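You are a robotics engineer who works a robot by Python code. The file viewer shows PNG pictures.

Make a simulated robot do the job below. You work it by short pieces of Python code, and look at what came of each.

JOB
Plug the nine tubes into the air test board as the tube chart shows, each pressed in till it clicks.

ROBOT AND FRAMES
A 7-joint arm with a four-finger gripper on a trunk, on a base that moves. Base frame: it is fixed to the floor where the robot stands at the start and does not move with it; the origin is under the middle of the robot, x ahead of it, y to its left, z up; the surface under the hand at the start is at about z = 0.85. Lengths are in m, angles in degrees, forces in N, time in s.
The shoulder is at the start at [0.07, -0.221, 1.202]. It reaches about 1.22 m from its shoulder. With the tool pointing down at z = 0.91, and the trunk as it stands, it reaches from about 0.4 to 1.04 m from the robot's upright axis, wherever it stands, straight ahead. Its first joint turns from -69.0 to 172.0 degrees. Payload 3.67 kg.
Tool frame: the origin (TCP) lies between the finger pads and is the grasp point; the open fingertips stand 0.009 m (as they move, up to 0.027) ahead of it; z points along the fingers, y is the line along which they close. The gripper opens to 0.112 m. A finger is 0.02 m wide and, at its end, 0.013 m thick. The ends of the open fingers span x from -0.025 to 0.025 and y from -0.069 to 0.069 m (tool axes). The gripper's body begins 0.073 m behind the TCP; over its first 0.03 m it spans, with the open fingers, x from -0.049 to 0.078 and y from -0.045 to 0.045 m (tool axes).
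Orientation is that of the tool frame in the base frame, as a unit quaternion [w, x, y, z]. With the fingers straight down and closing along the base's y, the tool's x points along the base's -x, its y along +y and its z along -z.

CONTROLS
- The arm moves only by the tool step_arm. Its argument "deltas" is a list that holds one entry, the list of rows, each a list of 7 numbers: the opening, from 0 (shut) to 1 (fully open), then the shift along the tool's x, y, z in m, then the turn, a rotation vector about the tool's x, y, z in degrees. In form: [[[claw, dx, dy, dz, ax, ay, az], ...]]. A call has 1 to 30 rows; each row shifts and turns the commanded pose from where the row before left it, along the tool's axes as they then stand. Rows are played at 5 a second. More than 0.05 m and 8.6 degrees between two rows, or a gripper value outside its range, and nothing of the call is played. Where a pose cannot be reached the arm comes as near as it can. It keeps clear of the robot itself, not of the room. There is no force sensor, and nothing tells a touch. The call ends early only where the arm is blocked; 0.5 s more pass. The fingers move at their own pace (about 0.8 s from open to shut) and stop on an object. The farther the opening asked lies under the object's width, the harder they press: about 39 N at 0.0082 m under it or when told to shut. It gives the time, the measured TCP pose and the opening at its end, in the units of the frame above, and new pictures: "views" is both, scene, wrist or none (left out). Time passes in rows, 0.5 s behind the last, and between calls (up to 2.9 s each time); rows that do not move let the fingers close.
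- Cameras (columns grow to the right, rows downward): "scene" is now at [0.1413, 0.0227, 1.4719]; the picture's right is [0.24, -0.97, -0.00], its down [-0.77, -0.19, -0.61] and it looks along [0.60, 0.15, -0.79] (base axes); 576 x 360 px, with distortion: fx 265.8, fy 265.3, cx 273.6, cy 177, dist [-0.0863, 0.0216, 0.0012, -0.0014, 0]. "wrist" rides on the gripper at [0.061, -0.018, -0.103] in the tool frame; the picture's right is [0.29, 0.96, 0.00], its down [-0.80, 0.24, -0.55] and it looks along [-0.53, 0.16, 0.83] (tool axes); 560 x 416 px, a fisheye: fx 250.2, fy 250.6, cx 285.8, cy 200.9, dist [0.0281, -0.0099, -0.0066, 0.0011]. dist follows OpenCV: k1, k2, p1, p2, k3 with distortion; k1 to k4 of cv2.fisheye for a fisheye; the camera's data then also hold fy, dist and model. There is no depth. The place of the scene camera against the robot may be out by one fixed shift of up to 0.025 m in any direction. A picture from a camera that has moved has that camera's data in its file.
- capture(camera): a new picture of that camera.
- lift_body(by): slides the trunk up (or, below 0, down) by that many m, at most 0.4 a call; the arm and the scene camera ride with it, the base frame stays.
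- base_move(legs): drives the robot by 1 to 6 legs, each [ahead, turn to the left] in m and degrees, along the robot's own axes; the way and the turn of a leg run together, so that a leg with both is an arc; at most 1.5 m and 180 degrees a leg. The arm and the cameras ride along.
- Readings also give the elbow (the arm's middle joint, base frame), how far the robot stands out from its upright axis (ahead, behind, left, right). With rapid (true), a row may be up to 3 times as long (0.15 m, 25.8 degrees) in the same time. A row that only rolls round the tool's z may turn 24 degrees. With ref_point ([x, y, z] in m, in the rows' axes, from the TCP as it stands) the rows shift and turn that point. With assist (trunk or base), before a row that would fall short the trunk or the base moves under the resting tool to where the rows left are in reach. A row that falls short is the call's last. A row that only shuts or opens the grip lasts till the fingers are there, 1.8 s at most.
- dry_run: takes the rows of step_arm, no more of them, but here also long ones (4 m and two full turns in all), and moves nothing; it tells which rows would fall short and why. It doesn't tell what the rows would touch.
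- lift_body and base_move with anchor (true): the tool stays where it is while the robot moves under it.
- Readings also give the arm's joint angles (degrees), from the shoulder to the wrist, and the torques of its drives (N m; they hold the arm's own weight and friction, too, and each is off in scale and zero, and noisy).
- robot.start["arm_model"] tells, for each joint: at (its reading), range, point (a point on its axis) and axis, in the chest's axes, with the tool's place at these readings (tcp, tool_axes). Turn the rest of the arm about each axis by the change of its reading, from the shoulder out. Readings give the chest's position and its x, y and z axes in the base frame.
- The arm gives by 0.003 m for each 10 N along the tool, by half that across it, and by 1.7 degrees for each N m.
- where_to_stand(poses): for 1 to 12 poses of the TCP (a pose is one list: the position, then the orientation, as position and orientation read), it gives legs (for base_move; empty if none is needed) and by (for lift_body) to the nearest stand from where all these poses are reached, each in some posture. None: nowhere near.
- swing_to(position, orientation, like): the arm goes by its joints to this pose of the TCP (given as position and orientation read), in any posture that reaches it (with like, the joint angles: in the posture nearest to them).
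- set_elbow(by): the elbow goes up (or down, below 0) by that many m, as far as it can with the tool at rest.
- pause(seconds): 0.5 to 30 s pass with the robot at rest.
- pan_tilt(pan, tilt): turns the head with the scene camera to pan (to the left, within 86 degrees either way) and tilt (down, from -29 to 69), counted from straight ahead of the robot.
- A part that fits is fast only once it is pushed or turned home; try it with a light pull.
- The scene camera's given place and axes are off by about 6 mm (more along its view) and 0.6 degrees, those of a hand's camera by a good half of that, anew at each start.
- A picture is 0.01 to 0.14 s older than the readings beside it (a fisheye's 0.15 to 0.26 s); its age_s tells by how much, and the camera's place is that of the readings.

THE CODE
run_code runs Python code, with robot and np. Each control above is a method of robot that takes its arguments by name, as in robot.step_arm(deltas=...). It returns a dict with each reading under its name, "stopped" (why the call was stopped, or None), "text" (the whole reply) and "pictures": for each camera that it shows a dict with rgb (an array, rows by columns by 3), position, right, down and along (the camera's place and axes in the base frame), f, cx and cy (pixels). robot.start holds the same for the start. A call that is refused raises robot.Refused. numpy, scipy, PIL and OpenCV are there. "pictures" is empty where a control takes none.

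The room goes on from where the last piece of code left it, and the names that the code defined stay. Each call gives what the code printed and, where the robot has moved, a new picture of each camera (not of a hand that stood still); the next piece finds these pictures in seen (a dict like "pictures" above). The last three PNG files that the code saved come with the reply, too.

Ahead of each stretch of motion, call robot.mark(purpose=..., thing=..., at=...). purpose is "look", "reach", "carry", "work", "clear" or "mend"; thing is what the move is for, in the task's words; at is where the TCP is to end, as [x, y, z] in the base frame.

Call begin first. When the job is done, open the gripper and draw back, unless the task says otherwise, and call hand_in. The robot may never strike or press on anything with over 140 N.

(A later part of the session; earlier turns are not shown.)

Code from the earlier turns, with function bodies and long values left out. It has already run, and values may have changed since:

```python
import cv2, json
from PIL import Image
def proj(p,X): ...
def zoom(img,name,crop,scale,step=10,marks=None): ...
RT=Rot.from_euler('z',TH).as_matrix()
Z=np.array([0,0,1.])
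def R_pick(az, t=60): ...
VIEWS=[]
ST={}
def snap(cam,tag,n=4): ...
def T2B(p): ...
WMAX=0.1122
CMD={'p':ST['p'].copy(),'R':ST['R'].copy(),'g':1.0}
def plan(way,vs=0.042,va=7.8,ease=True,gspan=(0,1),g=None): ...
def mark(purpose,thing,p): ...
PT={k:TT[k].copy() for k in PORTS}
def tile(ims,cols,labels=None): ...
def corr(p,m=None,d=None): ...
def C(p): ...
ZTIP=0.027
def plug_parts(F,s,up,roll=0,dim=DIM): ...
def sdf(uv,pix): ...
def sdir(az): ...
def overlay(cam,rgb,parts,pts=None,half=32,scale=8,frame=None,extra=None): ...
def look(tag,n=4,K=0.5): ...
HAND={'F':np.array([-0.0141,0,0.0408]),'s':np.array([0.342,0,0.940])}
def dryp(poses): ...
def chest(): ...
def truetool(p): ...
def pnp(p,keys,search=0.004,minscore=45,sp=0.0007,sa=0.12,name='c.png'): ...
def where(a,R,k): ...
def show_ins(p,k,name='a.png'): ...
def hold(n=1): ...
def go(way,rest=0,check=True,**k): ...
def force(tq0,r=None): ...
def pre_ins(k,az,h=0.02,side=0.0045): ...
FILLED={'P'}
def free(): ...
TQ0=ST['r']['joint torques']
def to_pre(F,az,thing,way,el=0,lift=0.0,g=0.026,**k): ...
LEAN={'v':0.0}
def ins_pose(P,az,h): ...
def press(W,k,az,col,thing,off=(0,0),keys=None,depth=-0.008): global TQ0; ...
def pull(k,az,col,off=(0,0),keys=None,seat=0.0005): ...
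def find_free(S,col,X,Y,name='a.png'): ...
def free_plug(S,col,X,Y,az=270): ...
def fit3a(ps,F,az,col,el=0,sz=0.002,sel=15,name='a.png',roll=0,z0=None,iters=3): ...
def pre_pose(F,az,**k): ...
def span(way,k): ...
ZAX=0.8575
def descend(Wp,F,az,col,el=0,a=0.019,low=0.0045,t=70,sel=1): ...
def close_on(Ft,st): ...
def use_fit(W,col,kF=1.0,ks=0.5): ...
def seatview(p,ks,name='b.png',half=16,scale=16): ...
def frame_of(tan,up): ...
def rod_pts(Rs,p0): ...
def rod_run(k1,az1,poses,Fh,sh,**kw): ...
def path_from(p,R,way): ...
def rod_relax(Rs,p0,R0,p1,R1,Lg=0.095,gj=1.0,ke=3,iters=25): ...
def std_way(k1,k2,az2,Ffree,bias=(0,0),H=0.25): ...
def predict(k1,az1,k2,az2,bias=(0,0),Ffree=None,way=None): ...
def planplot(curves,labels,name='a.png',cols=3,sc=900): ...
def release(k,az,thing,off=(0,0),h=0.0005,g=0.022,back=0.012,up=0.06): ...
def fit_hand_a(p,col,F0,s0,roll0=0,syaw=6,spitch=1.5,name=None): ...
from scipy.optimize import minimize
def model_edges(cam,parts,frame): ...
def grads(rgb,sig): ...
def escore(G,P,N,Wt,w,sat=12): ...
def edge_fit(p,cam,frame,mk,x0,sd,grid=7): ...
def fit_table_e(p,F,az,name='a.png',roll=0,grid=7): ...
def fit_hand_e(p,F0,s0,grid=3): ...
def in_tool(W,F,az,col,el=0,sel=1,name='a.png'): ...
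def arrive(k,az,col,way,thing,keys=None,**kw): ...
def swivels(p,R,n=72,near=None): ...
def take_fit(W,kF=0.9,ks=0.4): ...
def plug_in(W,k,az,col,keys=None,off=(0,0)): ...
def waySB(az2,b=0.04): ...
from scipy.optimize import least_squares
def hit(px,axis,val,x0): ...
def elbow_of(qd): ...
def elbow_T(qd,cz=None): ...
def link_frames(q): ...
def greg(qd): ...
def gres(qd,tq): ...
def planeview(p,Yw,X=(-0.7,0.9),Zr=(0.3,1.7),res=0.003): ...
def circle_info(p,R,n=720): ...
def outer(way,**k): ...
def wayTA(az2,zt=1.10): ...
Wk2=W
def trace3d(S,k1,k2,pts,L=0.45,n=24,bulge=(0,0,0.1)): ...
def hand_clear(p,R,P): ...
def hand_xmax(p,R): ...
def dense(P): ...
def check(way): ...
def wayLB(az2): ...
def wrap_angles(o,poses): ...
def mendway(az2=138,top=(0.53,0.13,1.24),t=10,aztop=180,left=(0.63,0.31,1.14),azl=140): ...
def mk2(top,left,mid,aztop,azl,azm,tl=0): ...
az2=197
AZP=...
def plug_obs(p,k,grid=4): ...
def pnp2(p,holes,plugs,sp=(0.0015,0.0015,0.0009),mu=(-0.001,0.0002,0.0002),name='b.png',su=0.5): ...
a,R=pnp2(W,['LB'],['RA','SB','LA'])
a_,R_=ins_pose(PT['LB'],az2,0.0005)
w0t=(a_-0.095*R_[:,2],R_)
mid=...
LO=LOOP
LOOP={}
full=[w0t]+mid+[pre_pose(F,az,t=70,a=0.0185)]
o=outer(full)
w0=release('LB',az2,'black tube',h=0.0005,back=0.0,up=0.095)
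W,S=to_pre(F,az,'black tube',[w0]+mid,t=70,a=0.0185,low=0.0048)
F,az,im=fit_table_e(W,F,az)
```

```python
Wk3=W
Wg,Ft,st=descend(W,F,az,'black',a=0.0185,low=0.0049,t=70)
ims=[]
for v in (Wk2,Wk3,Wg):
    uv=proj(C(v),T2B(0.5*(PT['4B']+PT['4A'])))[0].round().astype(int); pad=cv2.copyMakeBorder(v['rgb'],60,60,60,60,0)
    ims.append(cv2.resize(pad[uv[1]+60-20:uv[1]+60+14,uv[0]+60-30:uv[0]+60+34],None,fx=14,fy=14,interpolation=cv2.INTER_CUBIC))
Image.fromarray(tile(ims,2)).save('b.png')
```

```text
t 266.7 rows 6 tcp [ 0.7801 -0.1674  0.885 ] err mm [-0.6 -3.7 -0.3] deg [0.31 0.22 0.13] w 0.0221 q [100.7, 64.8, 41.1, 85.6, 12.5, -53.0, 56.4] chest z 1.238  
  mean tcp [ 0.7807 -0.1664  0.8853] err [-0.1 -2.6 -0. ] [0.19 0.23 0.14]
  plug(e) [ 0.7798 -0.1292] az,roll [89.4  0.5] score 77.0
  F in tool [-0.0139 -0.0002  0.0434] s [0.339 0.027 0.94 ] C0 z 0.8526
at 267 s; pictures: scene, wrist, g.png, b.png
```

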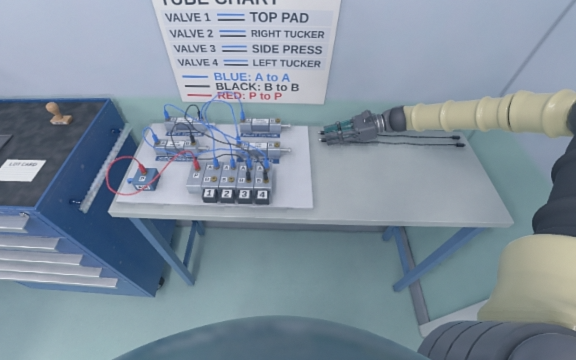

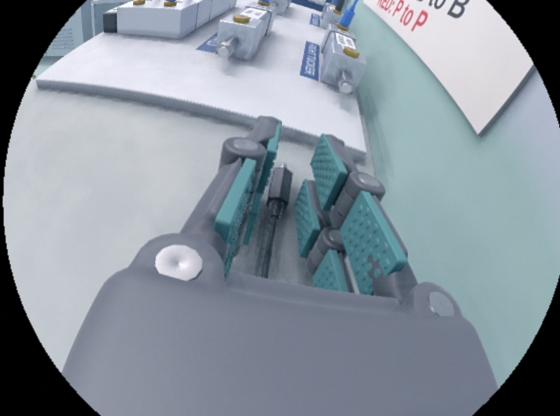

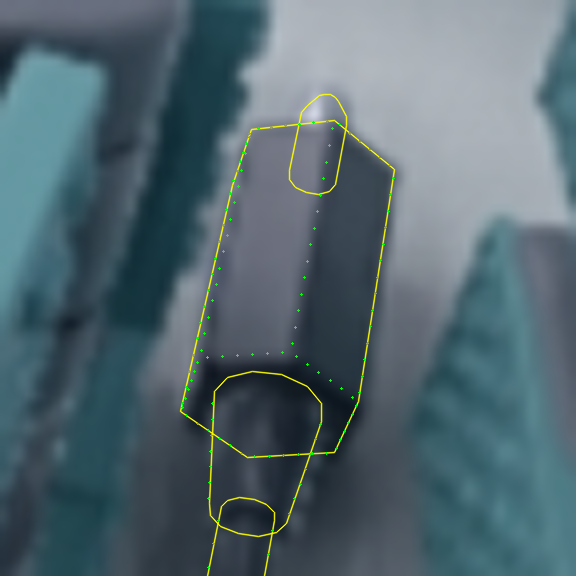

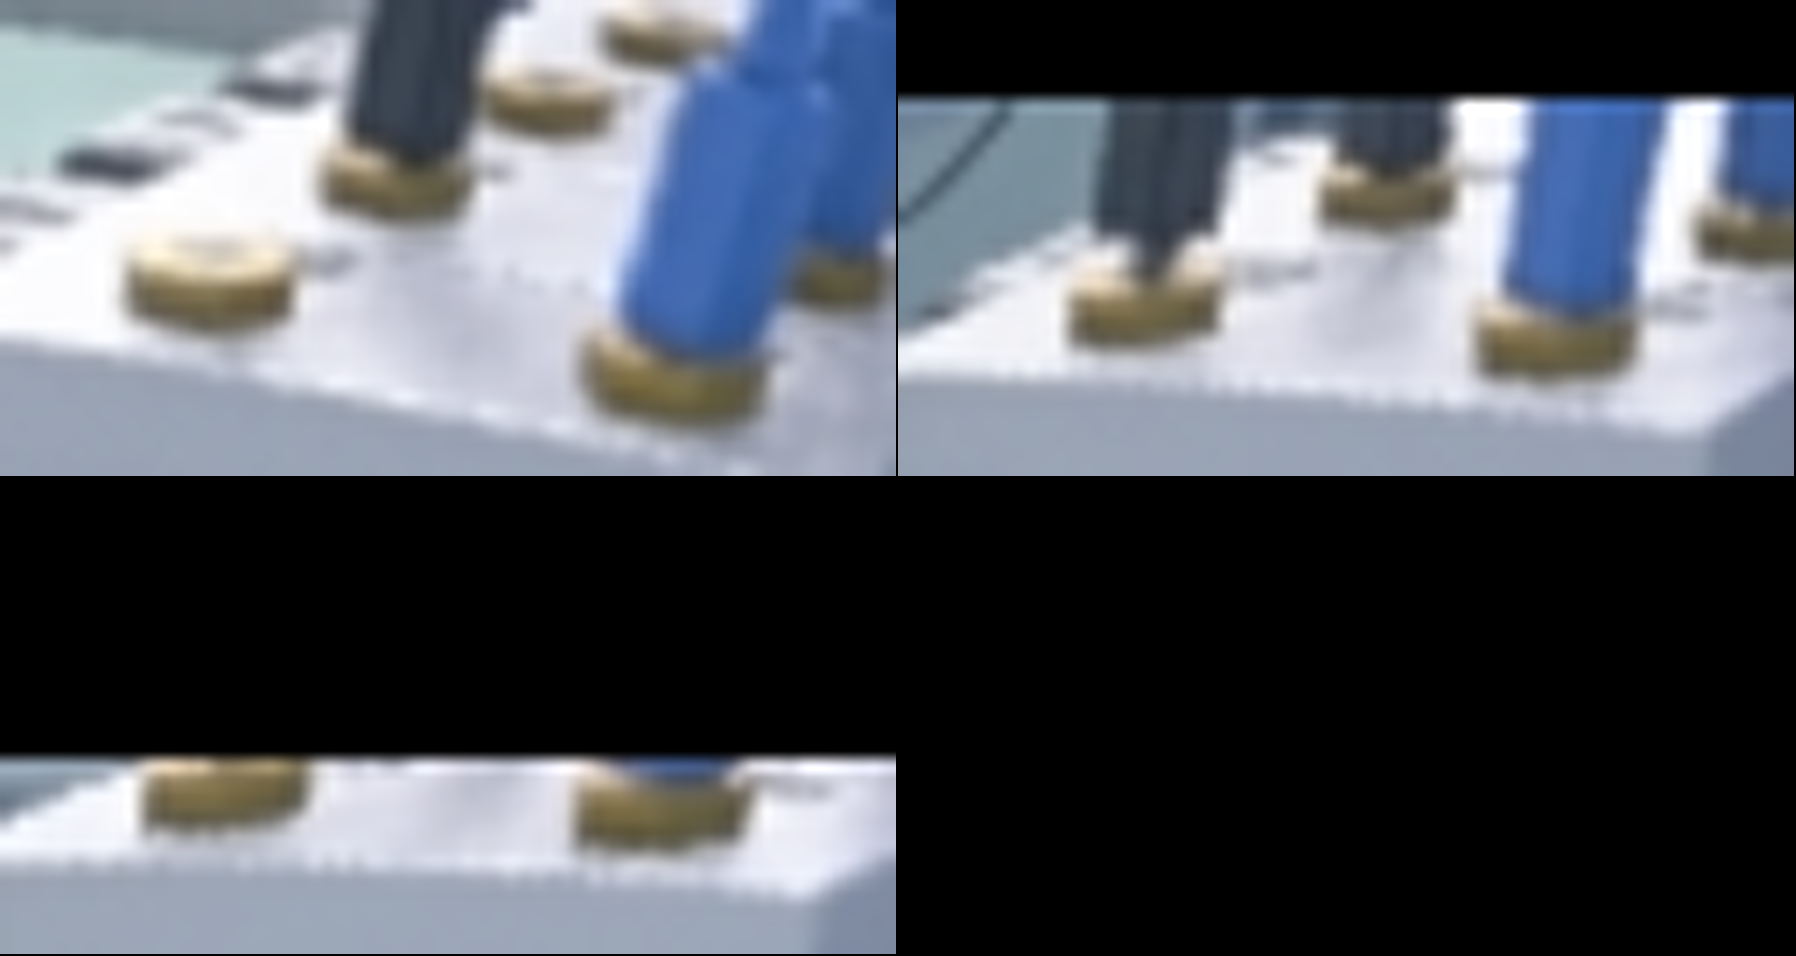

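```python
close_on(Ft,st); p0=CMD['p']@RT; LEAN['v']=1.0
way=[(p0+np.array([-0.004,0.004,0.045]),R_pick(az+1,57)),(np.array([0.69,-0.09,1.02]),R_pick(115,28)),(np.array([0.575,0.045,1.085]),R_pick(160,-5)),(np.array([0.53,0.138,1.04]),R_pick(179,-18))]
full=way+[pre_ins('2B',180,side=0.0068)]; o=outer(full); print(o[:,0].min(),len(o))
LOOP={'4B':np.array([[0.557,0.052,0.946],[0.565,0.06,0.985],[0.60,0.10,0.99],[0.66,0.18,0.97]]),'3B':np.array([[0.557,0.102,0.942],[0.565,0.105,0.985],[0.60,0.12,0.99],[0.63,0.17,0.96]]),'4A':LO['4A']}
check(full); assert o[:,0].min()>-0.665 and max(hand_xmax(p@RT,RT.T@R) for g,p,R in plan(full))<0.85
W,S=arrive('2B',180,'black',way,'black tube',keys=['2B','1B','TB','RB'],side=0.0068)
```

```text
t 267.5 rows 1 tcp [ 0.7789 -0.1654  0.8845] err mm [-1.8 -1.7 -0.8] deg [0.18 0.25 0.16] w 0.0151 q [100.7, 64.8, 41.1, 85.7, 12.5, -53.0, 56.3] chest z 1.238  
-0.594925378412494 20
   rows 20 xmax 0.841 {'4B': (37, 'part', 7, 'row', 15), '3B': (18, 'part', 0, 'row', 18), '4A': (54, 'part', 0, 'row', 18)}
t 272.4 rows 22 tcp [0.5272 0.143  0.9655] err mm [-2.5 -1.8  0.7] deg [0.4  0.31 0.56] w 0.0151 q [141.0, -4.0, 24.1, 128.0, -93.4, -22.8, 127.3] chest z 1.2402  
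  mean tcp [0.5273 0.143  0.965 ] err [-2.3 -1.7  0.2] [0.36 0.37 0.53]
  pnp ['2B'] d [0.6 0.2 0.6] [ 0.   -0.01  0.  ] max 0.0
  pin off 2B: [-2.1 -7.8] mm, face height 20.6 mm, lean [-1.4  0.3] deg
  in hand(e) F [-0.0137  0.0004  0.0435] pitch,yaw,roll [20.1  1.8 -0.1] tip [-0.0106  0.0007  0.0519] score 62.5
at 272 s; pictures: scene, wrist, a.png, c.png, sc.png
```

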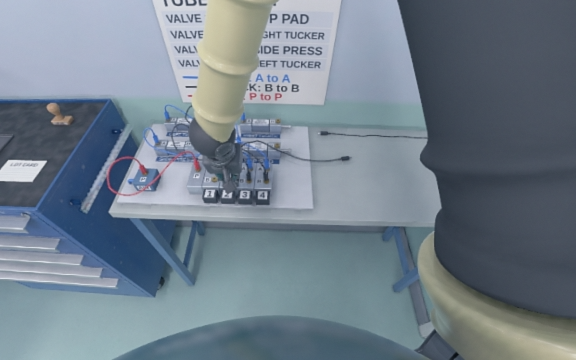

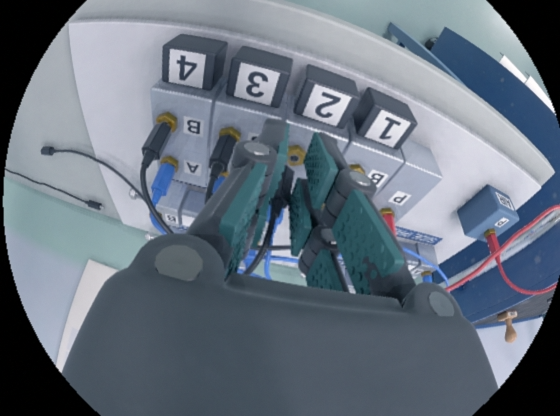

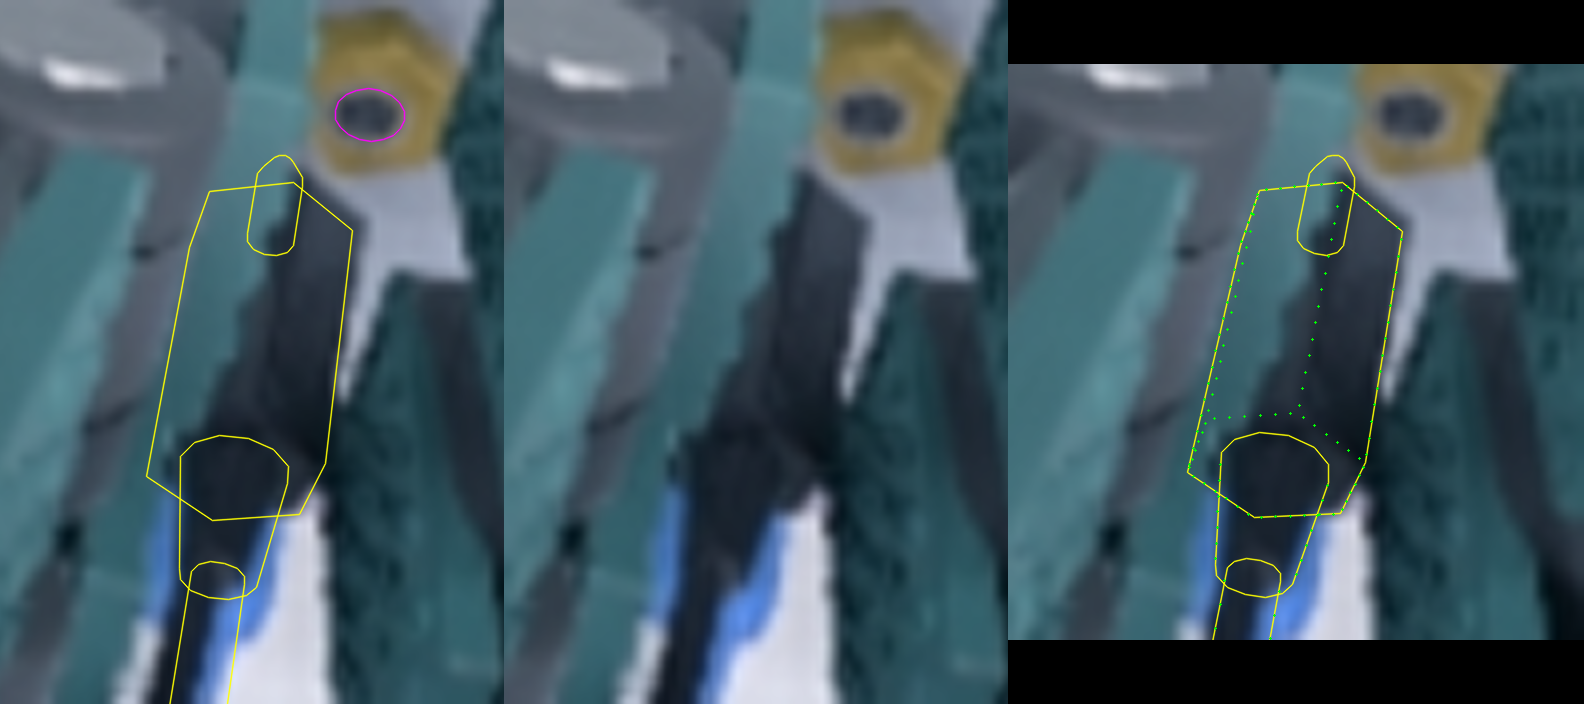

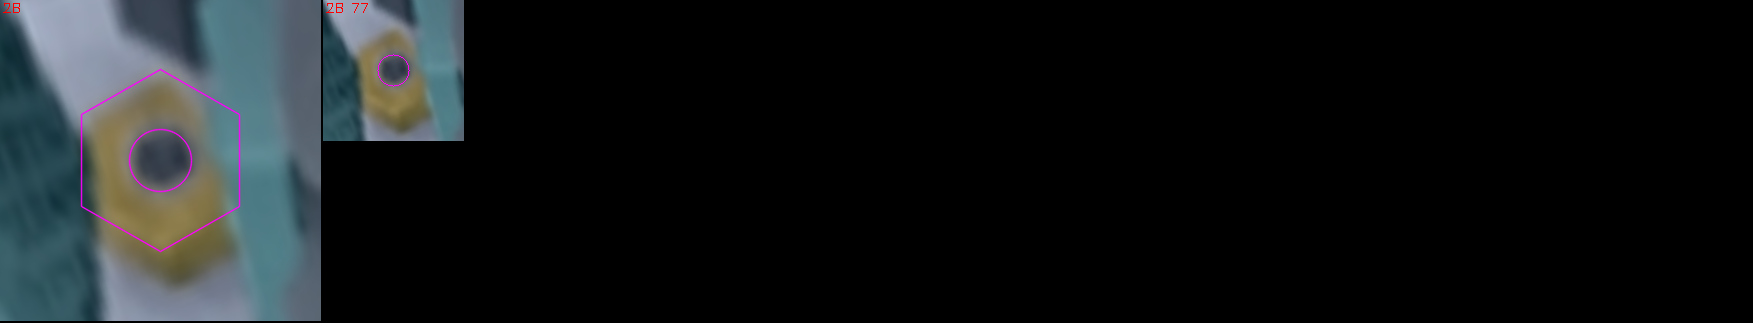

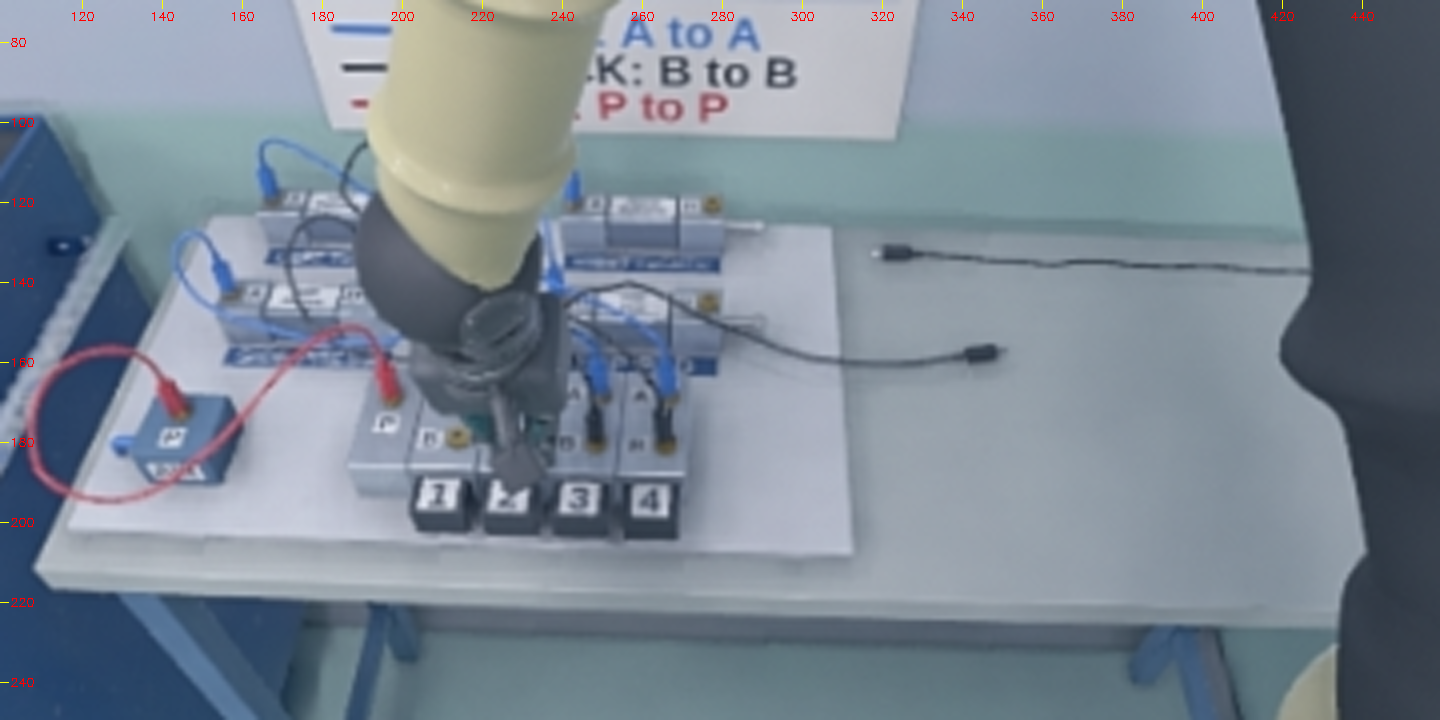

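```python
AZP['AIR']=0
W=look('pre 2B 2',K=0,n=8); pnp(W,['2B'],minscore=42,search=0.004,sp=0.002,name=None)
a,R=pnp2(W,['2B'],['3B','4A','AIR']); where(a,R,'2B')
ims=[]
for dF in [(0,0,0),(0.0008,0.0004,0.0),(0.0003,0.0004,0.001),(0.001,0.0004,-0.001)]:
    Fh,sh,im3=fit_hand_e(W,HAND['F']+np.array(dF),HAND['s']); ims.append(im3)
Image.fromarray(tile(ims[:3],3)).save('a.png')
seatview(W,['4B','3B'],name='c.png',half=30,scale=7)
```

```text
  mean tcp [0.5273 0.143  0.965 ] err [-1.2 -0.9  0.1] [0.18 0.18 0.26]
  pnp ['2B'] d [0.6 0.2 0.6] [ 0.   -0.01  0.  ] max 0.0
    3B shift mm [-6.8 -0.4] roll,tilt [-0.7 -0.  -0.2] score 45.8
    4A shift mm [-0.7 -1.2] roll,tilt [ 0.3 -1.4 -3.4] score 46.6
    AIR shift mm [1.4 6.9] roll,tilt [-6.8 -0.6  0.3] score 54.4
  pnp2 d [-2.1 -3.2  0.1] [ 1.29 -0.62 -0.  ] res px {'2B': [-0.0, 0.0], '3B': [-8.2, -2.8], '4A': [0.3, -0.2], 'AIR': [0.3, 0.1]}
  pin off 2B: [-3.5 -8.4] mm, face height 21.9 mm, lean [-0.7  1.6] deg
  in hand(e) F [-0.0137  0.0004  0.0435] pitch,yaw,roll [20.2  1.9 -0.2] tip [-0.0106  0.0007  0.0519] score 62.6
  in hand(e) F [-0.0136  0.0003  0.0432] pitch,yaw,roll [20.1  1.8 -0.1] tip [-0.0105  0.0006  0.0516] score 62.7
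  in hand(e) F [-0.014   0.0005  0.0442] pitch,yaw,roll [20.2  2.  -0.3] tip [-0.0109  0.0008  0.0526] score 62.2
  in hand(e) F [-0.0131  0.0001  0.0424] pitch,yaw,roll [20.1  1.7  0. ] tip [-0.01    0.0004  0.0508] score 63.1
at 272 s; pictures: b.png, a.png, c.png
```

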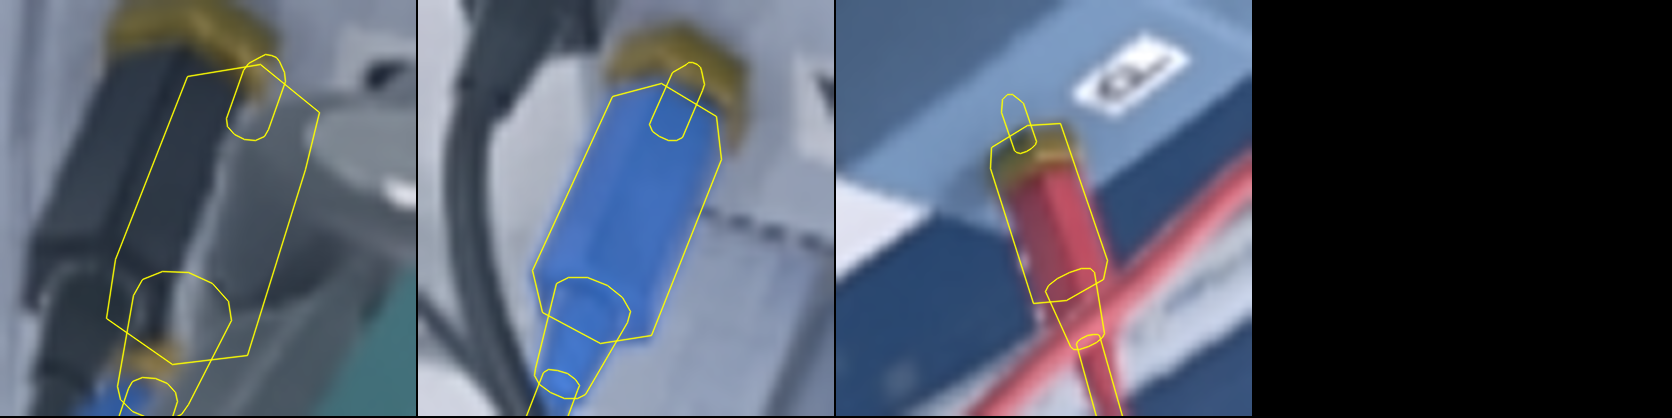

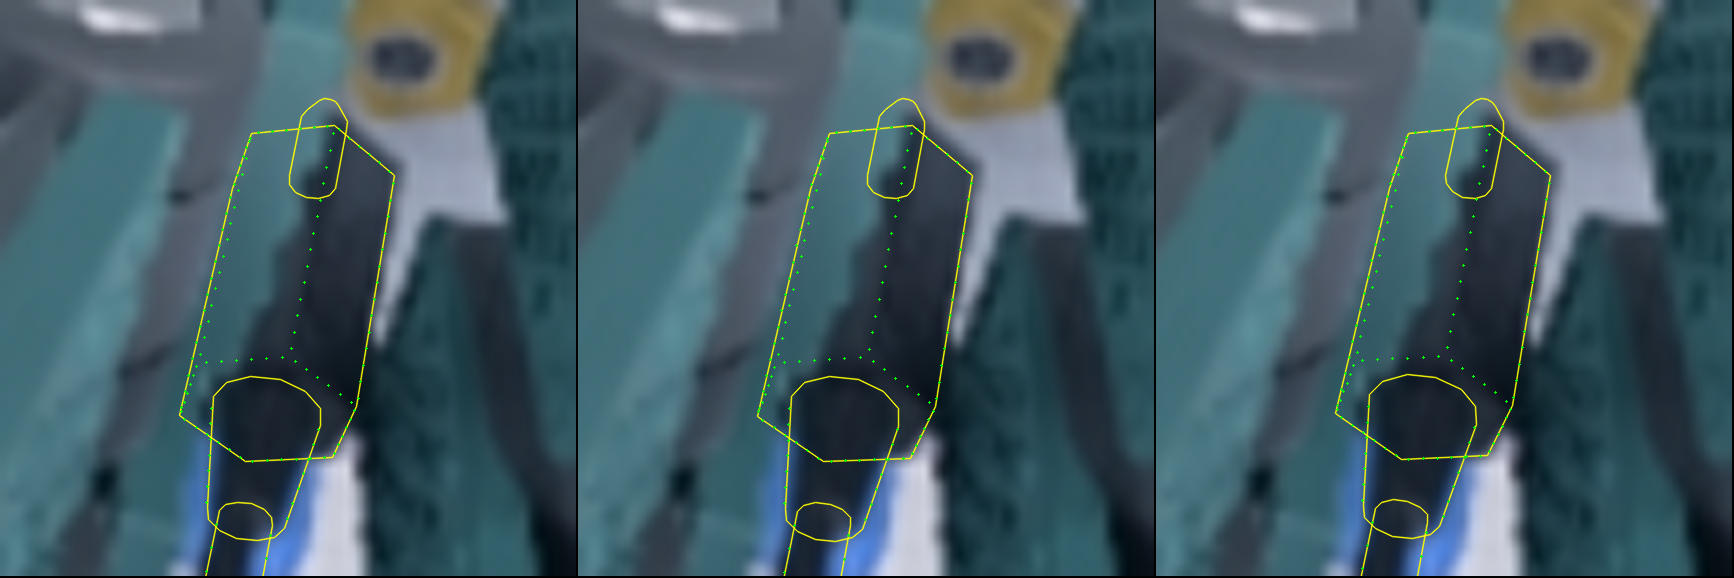

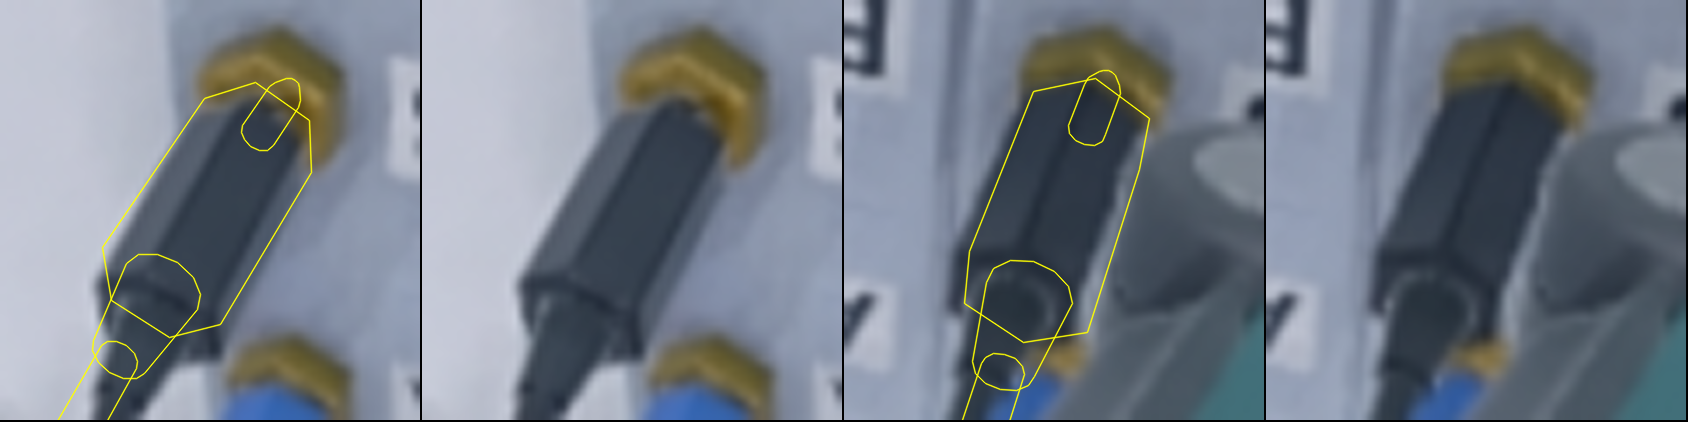

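```python
from scipy.ndimage import gaussian_filter, shift as ndshift
def yellow(rgb):
    f=rgb.astype(np.float32); return (np.minimum(f[...,0],f[...,1])-f[...,2])/(f.mean(-1)+25)
HEX=dict(r=0.0088,h=0.0063)
def hexpts(k,r=None,h=None):
    r=r or HEX['r']; h=h or HEX['h']; an=np.radians(np.arange(6)*60); top=PT[k]+r*np.c_[np.cos(an),np.sin(an),np.zeros(6)]
    return np.r_[top,top-h*Z]
def fitting_obs(p,k,plug=True,R_=20,srch=4,r=None,h=None):
    cam=C(p); uv0=proj(cam,T2B(PT[k]))[0]; x0,y0=(uv0.round().astype(int)-R_)
    if x0<0 or y0<0 or x0+2*R_>560 or y0+2*R_>416: return None
    Yl=yellow(p['rgb'][y0:y0+2*R_,x0:x0+2*R_]); bg=np.median(Yl); top=np.percentile(Yl,98.5)
    if top-bg<0.25: return None
    Yn=np.clip((Yl-bg)/(0.8*(top-bg)),0,1)
    gx,gy=np.meshgrid(np.arange(2*R_)+x0,np.arange(2*R_)+y0); G=np.c_[gx.ravel(),gy.ravel()].astype(float)
    H=proj(cam,hexpts(k,r,h)@RT.T); care=np.ones(len(G))
    pl=proj(cam,plug_parts(PT[k]+0.002*Z,-Z,np.array([-1.,0,0]))[0]@RT.T)
    def f(d):
        s=sdf(H+d,G); m=1/(1+np.exp(np.clip(s/0.55,-30,30))); w=(s<4).astype(float)
        if plug: w=w*np.clip((sdf(pl+d,G)-1.0)/1.5,0,1)
        return (w*(m-Yn.ravel())**2).sum()/w.sum()
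    b=min(((f(np.array([a,b_])),a,b_) for a in range(-srch,srch+1) for b_ in range(-srch,srch+1)))
    res=minimize(f,np.array(b[1:],float),method='Nelder-Mead',options=dict(initial_simplex=np.array(b[1:],float)+np.array([[0,0],[.5,0],[0,.5]]),xatol=0.02,fatol=1e-5))
    im=cv2.resize(p['rgb'][y0:y0+2*R_,x0:x0+2*R_],None,fx=8,fy=8,interpolation=cv2.INTER_CUBIC)
    cv2.polylines(im,[cv2.convexHull((((H+res.x-[x0,y0])+0.5)*8).astype(np.int32))],True,(255,0,255),1); cv2.putText(im,k,(4,14),0,0.5,(255,0,0),1)
    return uv0+res.x,res.x,res.fun,im
v=[v for v in VIEWS if v['tag']=='pre 1A' and v['cam']=='wrist'][-1]; ims=[]
for r_,h_ in [(0.0084,0.0063),(0.0088,0.0063),(0.0092,0.0063),(0.0088,0.0055),(0.0088,0.007)]:
    out=[(k,fitting_obs(v,k,k not in('1B','2B','4B'),r=r_,h=h_)) for k in ['1B','2B','4B','3B','2A','3A','4A','AIR']]
    print(r_,h_,[(k,o[1].round(1).tolist(),round(o[2],3)) for k,o in out if o])
    if (r_,h_)==(0.0088,0.0063): ims=[o[3] for k,o in out if o]
Image.fromarray(tile(ims,4)).save('a.png')
```

```text
0.0084 0.0063 [('1B', [-0.0, 0.3], np.float64(0.093)), ('2B', [-0.1, 0.2], np.float64(0.086)), ('4B', [-0.1, -0.1], np.float64(0.073)), ('3B', [-0.1, -0.0], np.float64(0.002)), ('2A', [0.2, -0.5], np.float64(0.014)), ('3A', [0.4, -0.5], np.float64(0.027)), ('4A', [-1.1, -1.1], np.float64(0.128)), ('AIR', [0.5, 0.6], np.float64(0.004))]
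0.0088 0.0063 [('1B', [0.2, 0.2], np.float64(0.097)), ('2B', [-0.2, 0.2], np.float64(0.083)), ('4B', [-0.2, 0.0], np.float64(0.077)), ('3B', [-0.4, 0.3], np.float64(0.006)), ('2A', [0.1, -0.3], np.float64(0.024)), ('3A', [0.4, -0.2], np.float64(0.041)), ('4A', [-1.1, -0.9], np.float64(0.144)), ('AIR', [0.6, 0.8], np.float64(0.006))]
0.0092 0.0063 [('1B', [0.2, 0.2], np.float64(0.113)), ('2B', [-0.2, 0.3], np.float64(0.095)), ('4B', [-0.2, 0.1], np.float64(0.09)), ('3B', [-0.7, 0.7], np.float64(0.018)), ('2A', [-0.2, -0.1], np.float64(0.04)), ('3A', [0.4, -0.1], np.float64(0.061)), ('4A', [-1.0, -0.5], np.float64(0.161)), ('AIR', [0.6, 0.9], np.float64(0.012))]
0.0088 0.0055 [('1B', [0.2, -0.1], np.float64(0.094)), ('2B', [-0.1, 0.0], np.float64(0.082)), ('4B', [0.2, -0.2], np.float64(0.072)), ('3B', [0.1, -0.0], np.float64(0.005)), ('2A', [0.2, -0.6], np.float64(0.013)), ('3A', [0.5, -0.6], np.float64(0.025)), ('4A', [-0.5, -1.0], np.float64(0.133)), ('AIR', [0.3, 0.2], np.float64(0.005))]
0.0088 0.007 [('1B', [0.2, 0.4], np.float64(0.101)), ('2B', [-0.2, 0.5], np.float64(0.086)), ('4B', [-0.4, 0.2], np.float64(0.084)), ('3B', [-0.7, 0.6], np.float64(0.01)), ('2A', [-0.1, -0.1], np.float64(0.036)), ('3A', [0.3, -0.1], np.float64(0.059)), ('4A', [-1.5, -0.6], np.float64(0.158)), ('AIR', [0.8, 1.2], np.float64(0.008))]
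at 272 s; pictures: a.png
```

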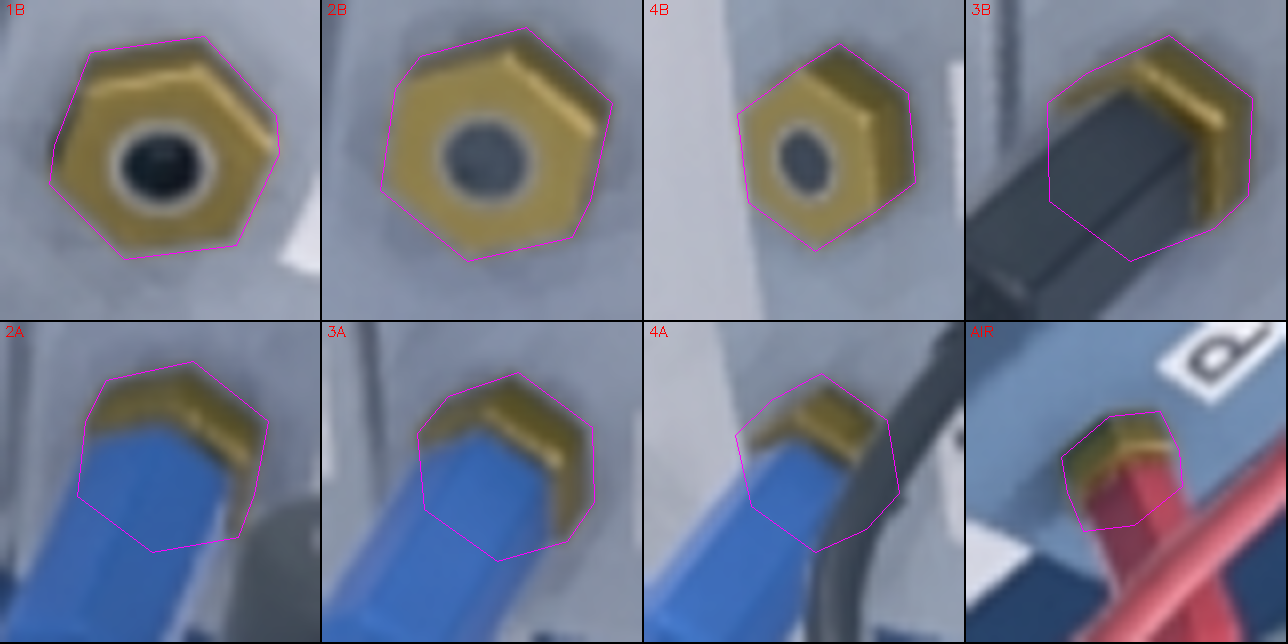

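```python
HEX.update(r=0.0085,h=0.006)
def pnp3(p,holes,fits=None,sp=(0.0018,0.0018,0.0011),mu=(-0.001,0.0002,0.0002),name='b.png',search=0.005,maxcost=0.035,skip=()):
    p['d']=np.zeros(6); p['obs']={}
    if holes: pnp(p,holes,minscore=42,search=search,sp=0.002,name=None)
    o={k:(u,0.15) for k,u in p['obs'].items()}; ims=[]
    for k in (fits or [q for q in FILLED if q not in skip]):
        r=fitting_obs(p,k)
        if r and r[2]<maxcost and np.abs(r[1]).max()<4.5: o[k]=(r[0],0.4); ims.append(r[3])
    for rep in range(4):
        ks=list(o)
        if not ks: print('  no landmarks'); return truetool(p)
        X=np.array([PT[k] for k in ks])@RT.T; U=np.array([o[k][0] for k in ks]); sg=np.array([o[k][1] for k in ks])[:,None]
        f=lambda d:np.r_[((proj(corr(p,None,d),X)-U)/sg).ravel(),(d[:3]@RT-mu)/sp,d[3:]/np.radians(0.12)]
        s=least_squares(f,np.zeros(6),x_scale=1e-3); e=np.abs(s.fun[:-6].reshape(-1,2)).max(1)
        if e.max()<2.6: break
        print('  drop',ks[e.argmax()],e.max().round(1)); o.pop(ks[e.argmax()])
    p['d']=s.x
    print('  pnp3 d',(s.x[:3]@RT*1e3).round(1),np.degrees(s.x[3:]@RT).round(2),'res px',dict(zip(ks,(s.fun[:-6].reshape(-1,2)*sg).round(1).tolist())))
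    if ims and name: Image.fromarray(tile(ims,5)).save(name)
    return truetool(p)
a,R=pnp3(W,['2B']); where(a,R,'2B')
def plug_height(p,k,h0=0.003,azp=180,name='c.png'):
    cam=C(p); v=PT[k]-cam['position']@RT; e1=np.cross(v,Z); e1/=np.linalg.norm(e1)
    mk=lambda x:plug_parts(PT[k]+x[0]*e1+x[1]*Z,np.array([x[3],x[4],-1.0]),sdir(azp),x[2])
    x,s=edge_fit(p,cam,RT,mk,np.array([0,h0,0,0,0.]),np.radians([8,3,3]),2)
    print('   ',k,'side,height mm',(x[:2]*1e3).round(1),'roll,tilt',np.degrees(x[2:]).round(1),'score',round(s,1))
    im=overlay(cam,p['rgb'],mk(x),None,32,8)
    if name: Image.fromarray(im).save(name)
    return x
x4=plug_height(W,'4B')
```

```text
pnp ['2B'] d [0.6 0.2 0.6] [ 0.   -0.01  0.  ] max 0.0
  pnp3 d [0.2 0.  0.8] [ 0.03 -0.05  0.04] res px {'2B': [-0.1, 0.0], '3B': [0.2, -0.1], '4B': [0.2, -0.4], 'AIR': [0.2, -0.1], '4A': [-0.0, 0.5]}
  pin off 2B: [-2.4 -7.8] mm, face height 20.9 mm, lean [-1.3  0.4] deg
    4B side,height mm [-0.8  5.7] roll,tilt [-1.7 -2.6 -4.6] score 75.2
at 272 s; pictures: b.png, c.png
```

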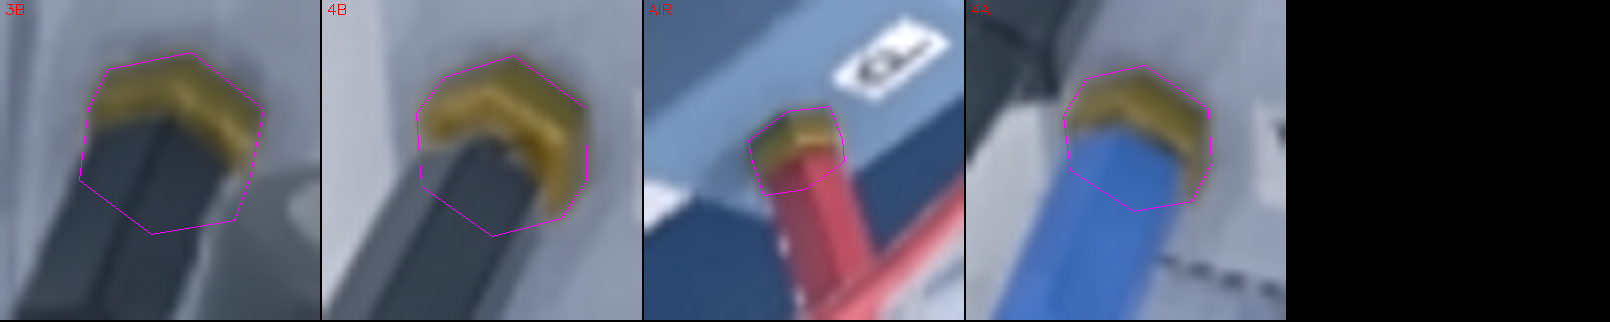

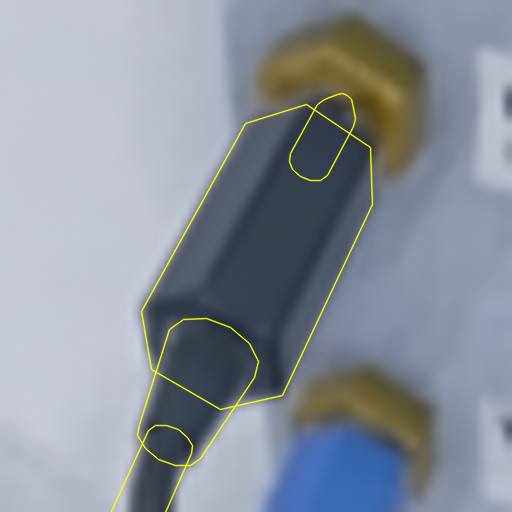

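```python
def status(k,col,keys=None,show=True,fit=False):
    p=look('in '+k,K=0); a,R=pnp3(p,[q for q in (keys or free()) if q!=k],name=None,skip=(k,)); p['obs']={}
    Fw=a+R@HAND['F']; print('  >> face off %s: %s mm  force %.1f'%(k,((Fw-PT[k])*1e3).round(1),force(TQ0)))
    if show: show_ins(p,k)
    return (Fw-PT[k])*1e3
Fh,sh,_=fit_hand_e(W,HAND['F'],HAND['s']); W['fit']=(Fh+np.array([0.0003,0.0001,0.0003]),sh); take_fit(W)
d=plug_in(W,'2B',180,'black')
S=snap('scene','2B in'); zoom(S['rgb'],'sc.png',(100,70,460,250),4,20)
Fk3,azk3=free_plug(S,'black',(0.63,0.76),(-0.14,-0.30),az=278)
```

```text
in hand(e) F [-0.0137  0.0004  0.0435] pitch,yaw,roll [20.2  1.9 -0.2] tip [-0.0106  0.0007  0.0519] score 62.6
t 274.6 rows 11 tcp [0.5291 0.1518 0.9437] err mm [-0.7  0.3  6.5] deg [ 0.18 -1.67 -0.33] w 0.0151 q [138.6, -6.8, 24.1, 126.8, -99.0, -24.4, 134.9] chest z 1.2415  
  mean tcp [0.5297 0.1519 0.9441] err [-0.2  0.4  7. ] [ 0.17 -1.6  -0.3 ]
  no ports seen
  pnp3 d [-0.4 -0.6  0.8] [-0.11 -0.05  0.03] res px {'3B': [0.0, 0.0], '4B': [0.0, -0.3], 'AIR': [-0.0, -0.2], '4A': [-0.1, 0.5]}
  >> face off 2B: [ 0.5 -0.4  0.6] mm  force 20.5
t 275.7 rows 5 tcp [0.531  0.151  0.9462] err mm [ 1.1 -0.5 -3.1] deg [ 0.07 -0.09 -0.19] w 0.0151 q [138.9, -6.2, 23.9, 126.4, -94.8, -23.3, 130.3] chest z 1.2407  
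  mean tcp [0.5315 0.1512 0.9462] err [ 1.7 -0.4 -3.1] [ 0.07 -0.   -0.19]
  no ports seen
  drop TA 8.0
  pnp3 d [-1.3  0.3  0.3] [-0.   -0.03 -0.04] res px {'3B': [0.0, -0.0], '4B': [0.1, -0.3], 'AIR': [-0.1, 0.0], '4A': [-0.1, 0.3]}
  >> face off 2B: [ 0.5 -0.2  1.4] mm  force -5.1
  plug black [ 0.6971 -0.2127  0.8575] az,el,roll [ 2.815e+02  0.000e+00 -2.000e-01] rms 0.107
at 276 s; pictures: scene, wrist, b.png, sc.png, a.png
```

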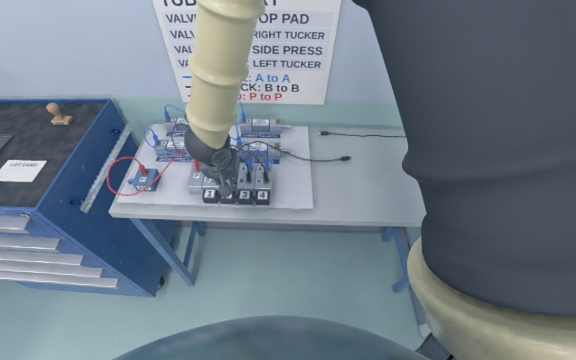

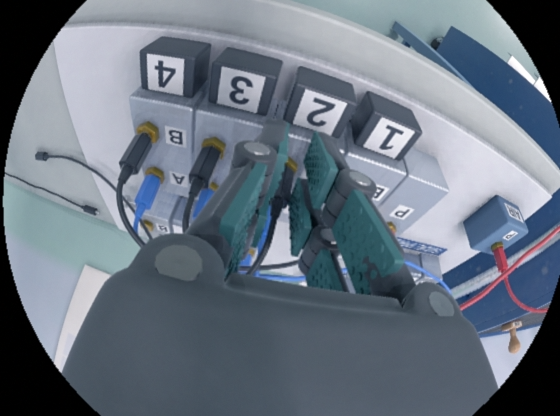

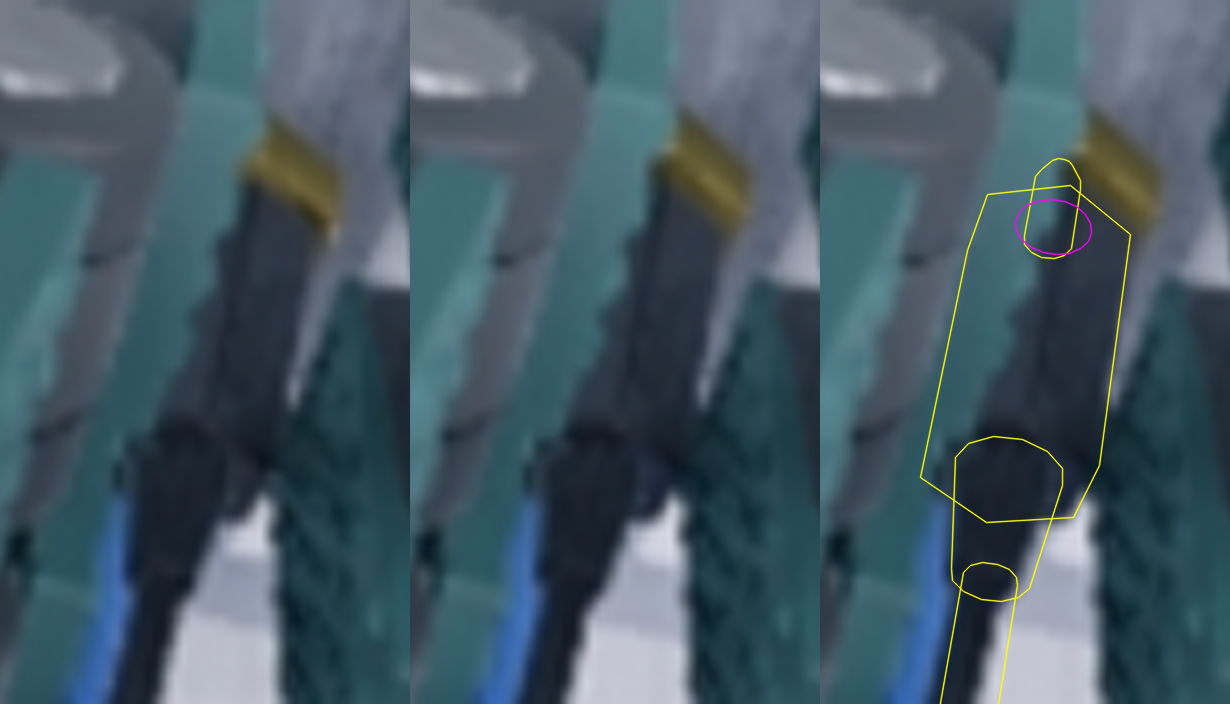

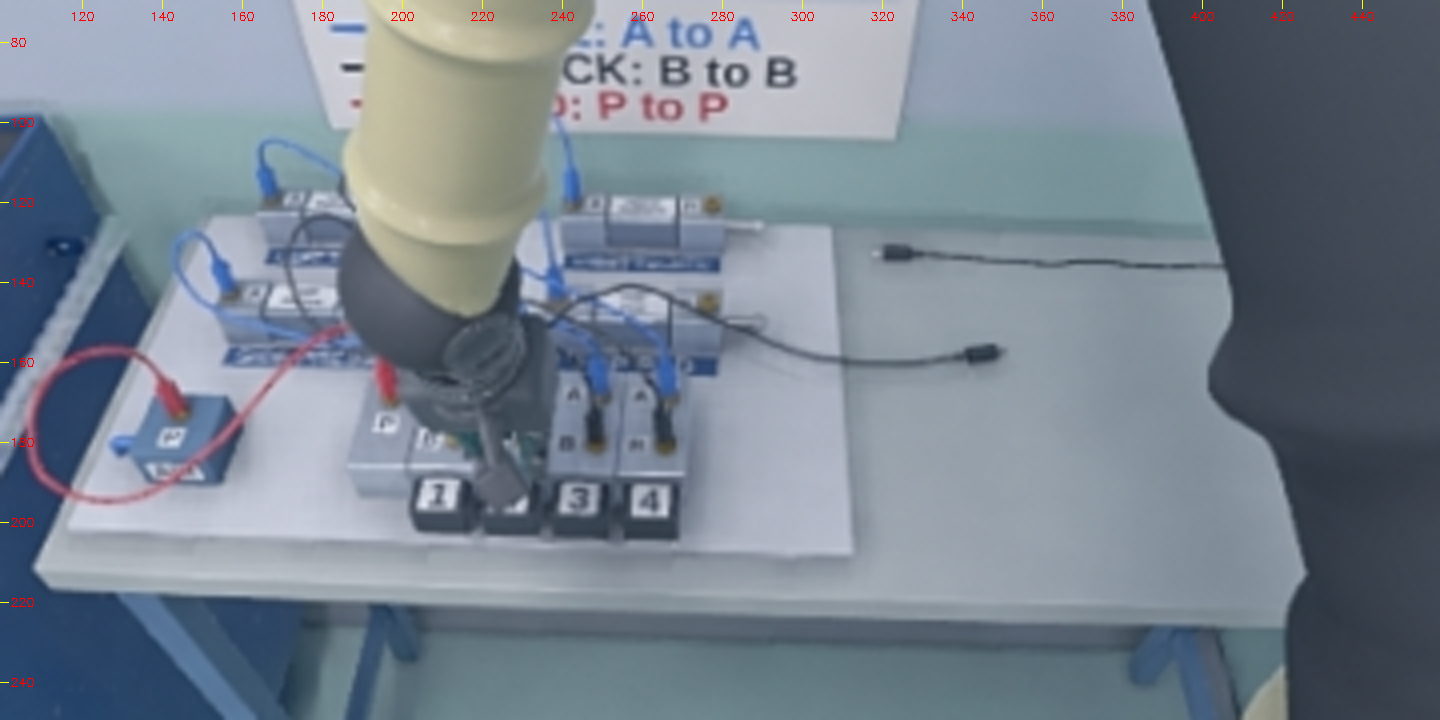

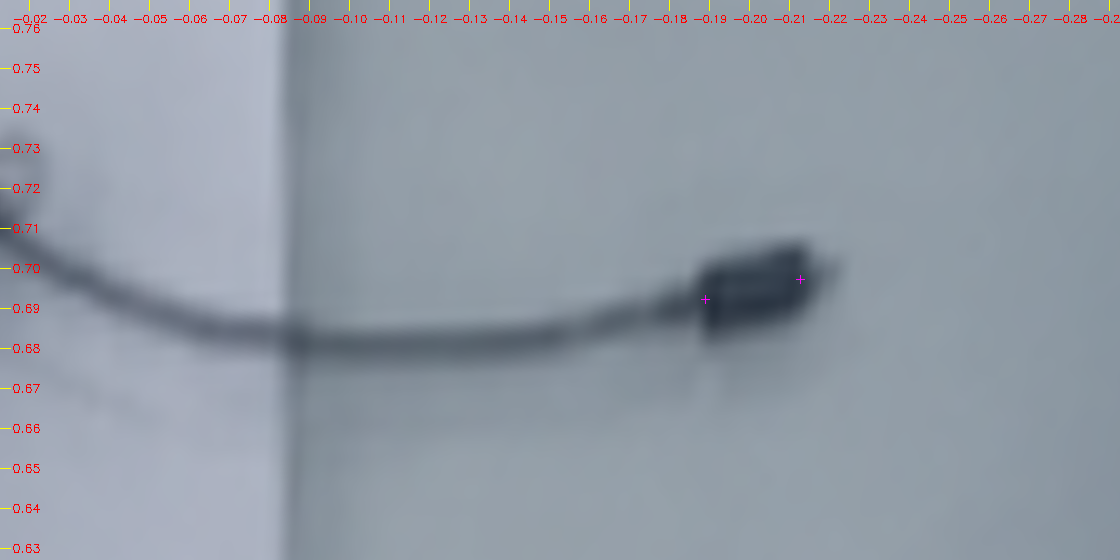

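```python
x4b=plug_height(VIEWS[[i for i,v in enumerate(VIEWS) if v['tag']=='in 2B' and v['cam']=='wrist'][-1]],'4B',h0=0.005,name=None)
w0=release('2B',180,'black tube',h=0.001,back=0.012,up=0.05)
HAND.update(F=np.array([-0.0125,0.0,0.0410]),s=np.array([np.sin(np.radians(20)),0,np.cos(np.radians(20))])); LEAN['v']=0.0
g4,R4=ins_pose(PT['4B']+np.array([0.001,0.001,0]),180,0.005)
print('grasp',g4.round(4),'C0',(g4+R4@[-0.025,0,ZTIP]-PT['4B']).round(4))
way=[w0,(0.5*(w0[0]+g4-0.05*R4[:,2]+0.012*sdir(180))+np.array([-0.006,0,0.008]),R4),(g4-0.045*R4[:,2]+0.014*sdir(180),R4),(g4-0.015*R4[:,2]+0.003*sdir(180),R4),(g4,R4)]
LOOP={'3B':np.array([[0.557,0.102,0.91],[0.557,0.102,0.942],[0.565,0.105,0.985],[0.60,0.12,0.99]])}; check(way)
mark('mend','black tube: press its plug home again in valve 4 B',g4)
go(way,rest=2,vs=0.028,g=0.027/WMAX,gspan=(0.2,0.6))
W=look('at 4B',K=0,n=8); a,R=pnp3(W,['1B'],name=None)
x4=plug_height(W,'4B',h0=0.005)
Image.fromarray(cv2.resize(W['rgb'][80:300,180:400],None,fx=4.5,fy=4.5,interpolation=cv2.INTER_CUBIC)).save('b.png')
print('tool',a.round(4),'want',g4.round(4))
```

```text
4B side,height mm [-0.9  4.7] roll,tilt [-2.  -2.2 -4.1] score 75.8
t 277.0 rows 1 tcp [0.5289 0.1513 0.9462] err mm [-1.  -0.2  0. ] deg [-0.29 -0.11 -0.25] w 0.0258 q [138.9, -6.5, 24.0, 126.4, -93.9, -23.5, 129.6] chest z 1.2401  
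grasp [0.532  0.0532 0.9474] C0 [0.008  0.001  0.0224]
   rows 7 xmax 0.569 {'3B': (21, 'part', 1, 'row', 6)}
t 279.4 rows 11 tcp [0.5328 0.0513 0.9481] err mm [ 0.8 -1.8  0.7] deg [ 0.02 -0.17 -0.38] w 0.0273 q [139.1, 5.0, 18.9, 134.5, -115.0, -27.7, 140.1] chest z 1.2398  
  mean tcp [0.5326 0.0512 0.9475] err [ 0.6 -1.9  0. ] [ 0.03 -0.2  -0.33]
  pnp ['1B'] d [-1.   1.   0.4] [0.01 0.   0.02] max 0.01
  pnp3 d [-1.5  0.6  0.6] [ 0.02 -0.01 -0.03] res px {'1B': [0.0, 0.0], '4B': [-0.0, -0.0], 'P': [0.1, 0.1], 'AIR': [-0.2, -0.0], '2B': [-0.0, -0.0]}
    4B side,height mm [-0.9  5.4] roll,tilt [ 5.8 -0.4 -3. ] score 80.7
tool [0.5312 0.0518 0.9481] want [0.532  0.0532 0.9474]
at 279 s; pictures: scene, wrist, c.png, b.png
```

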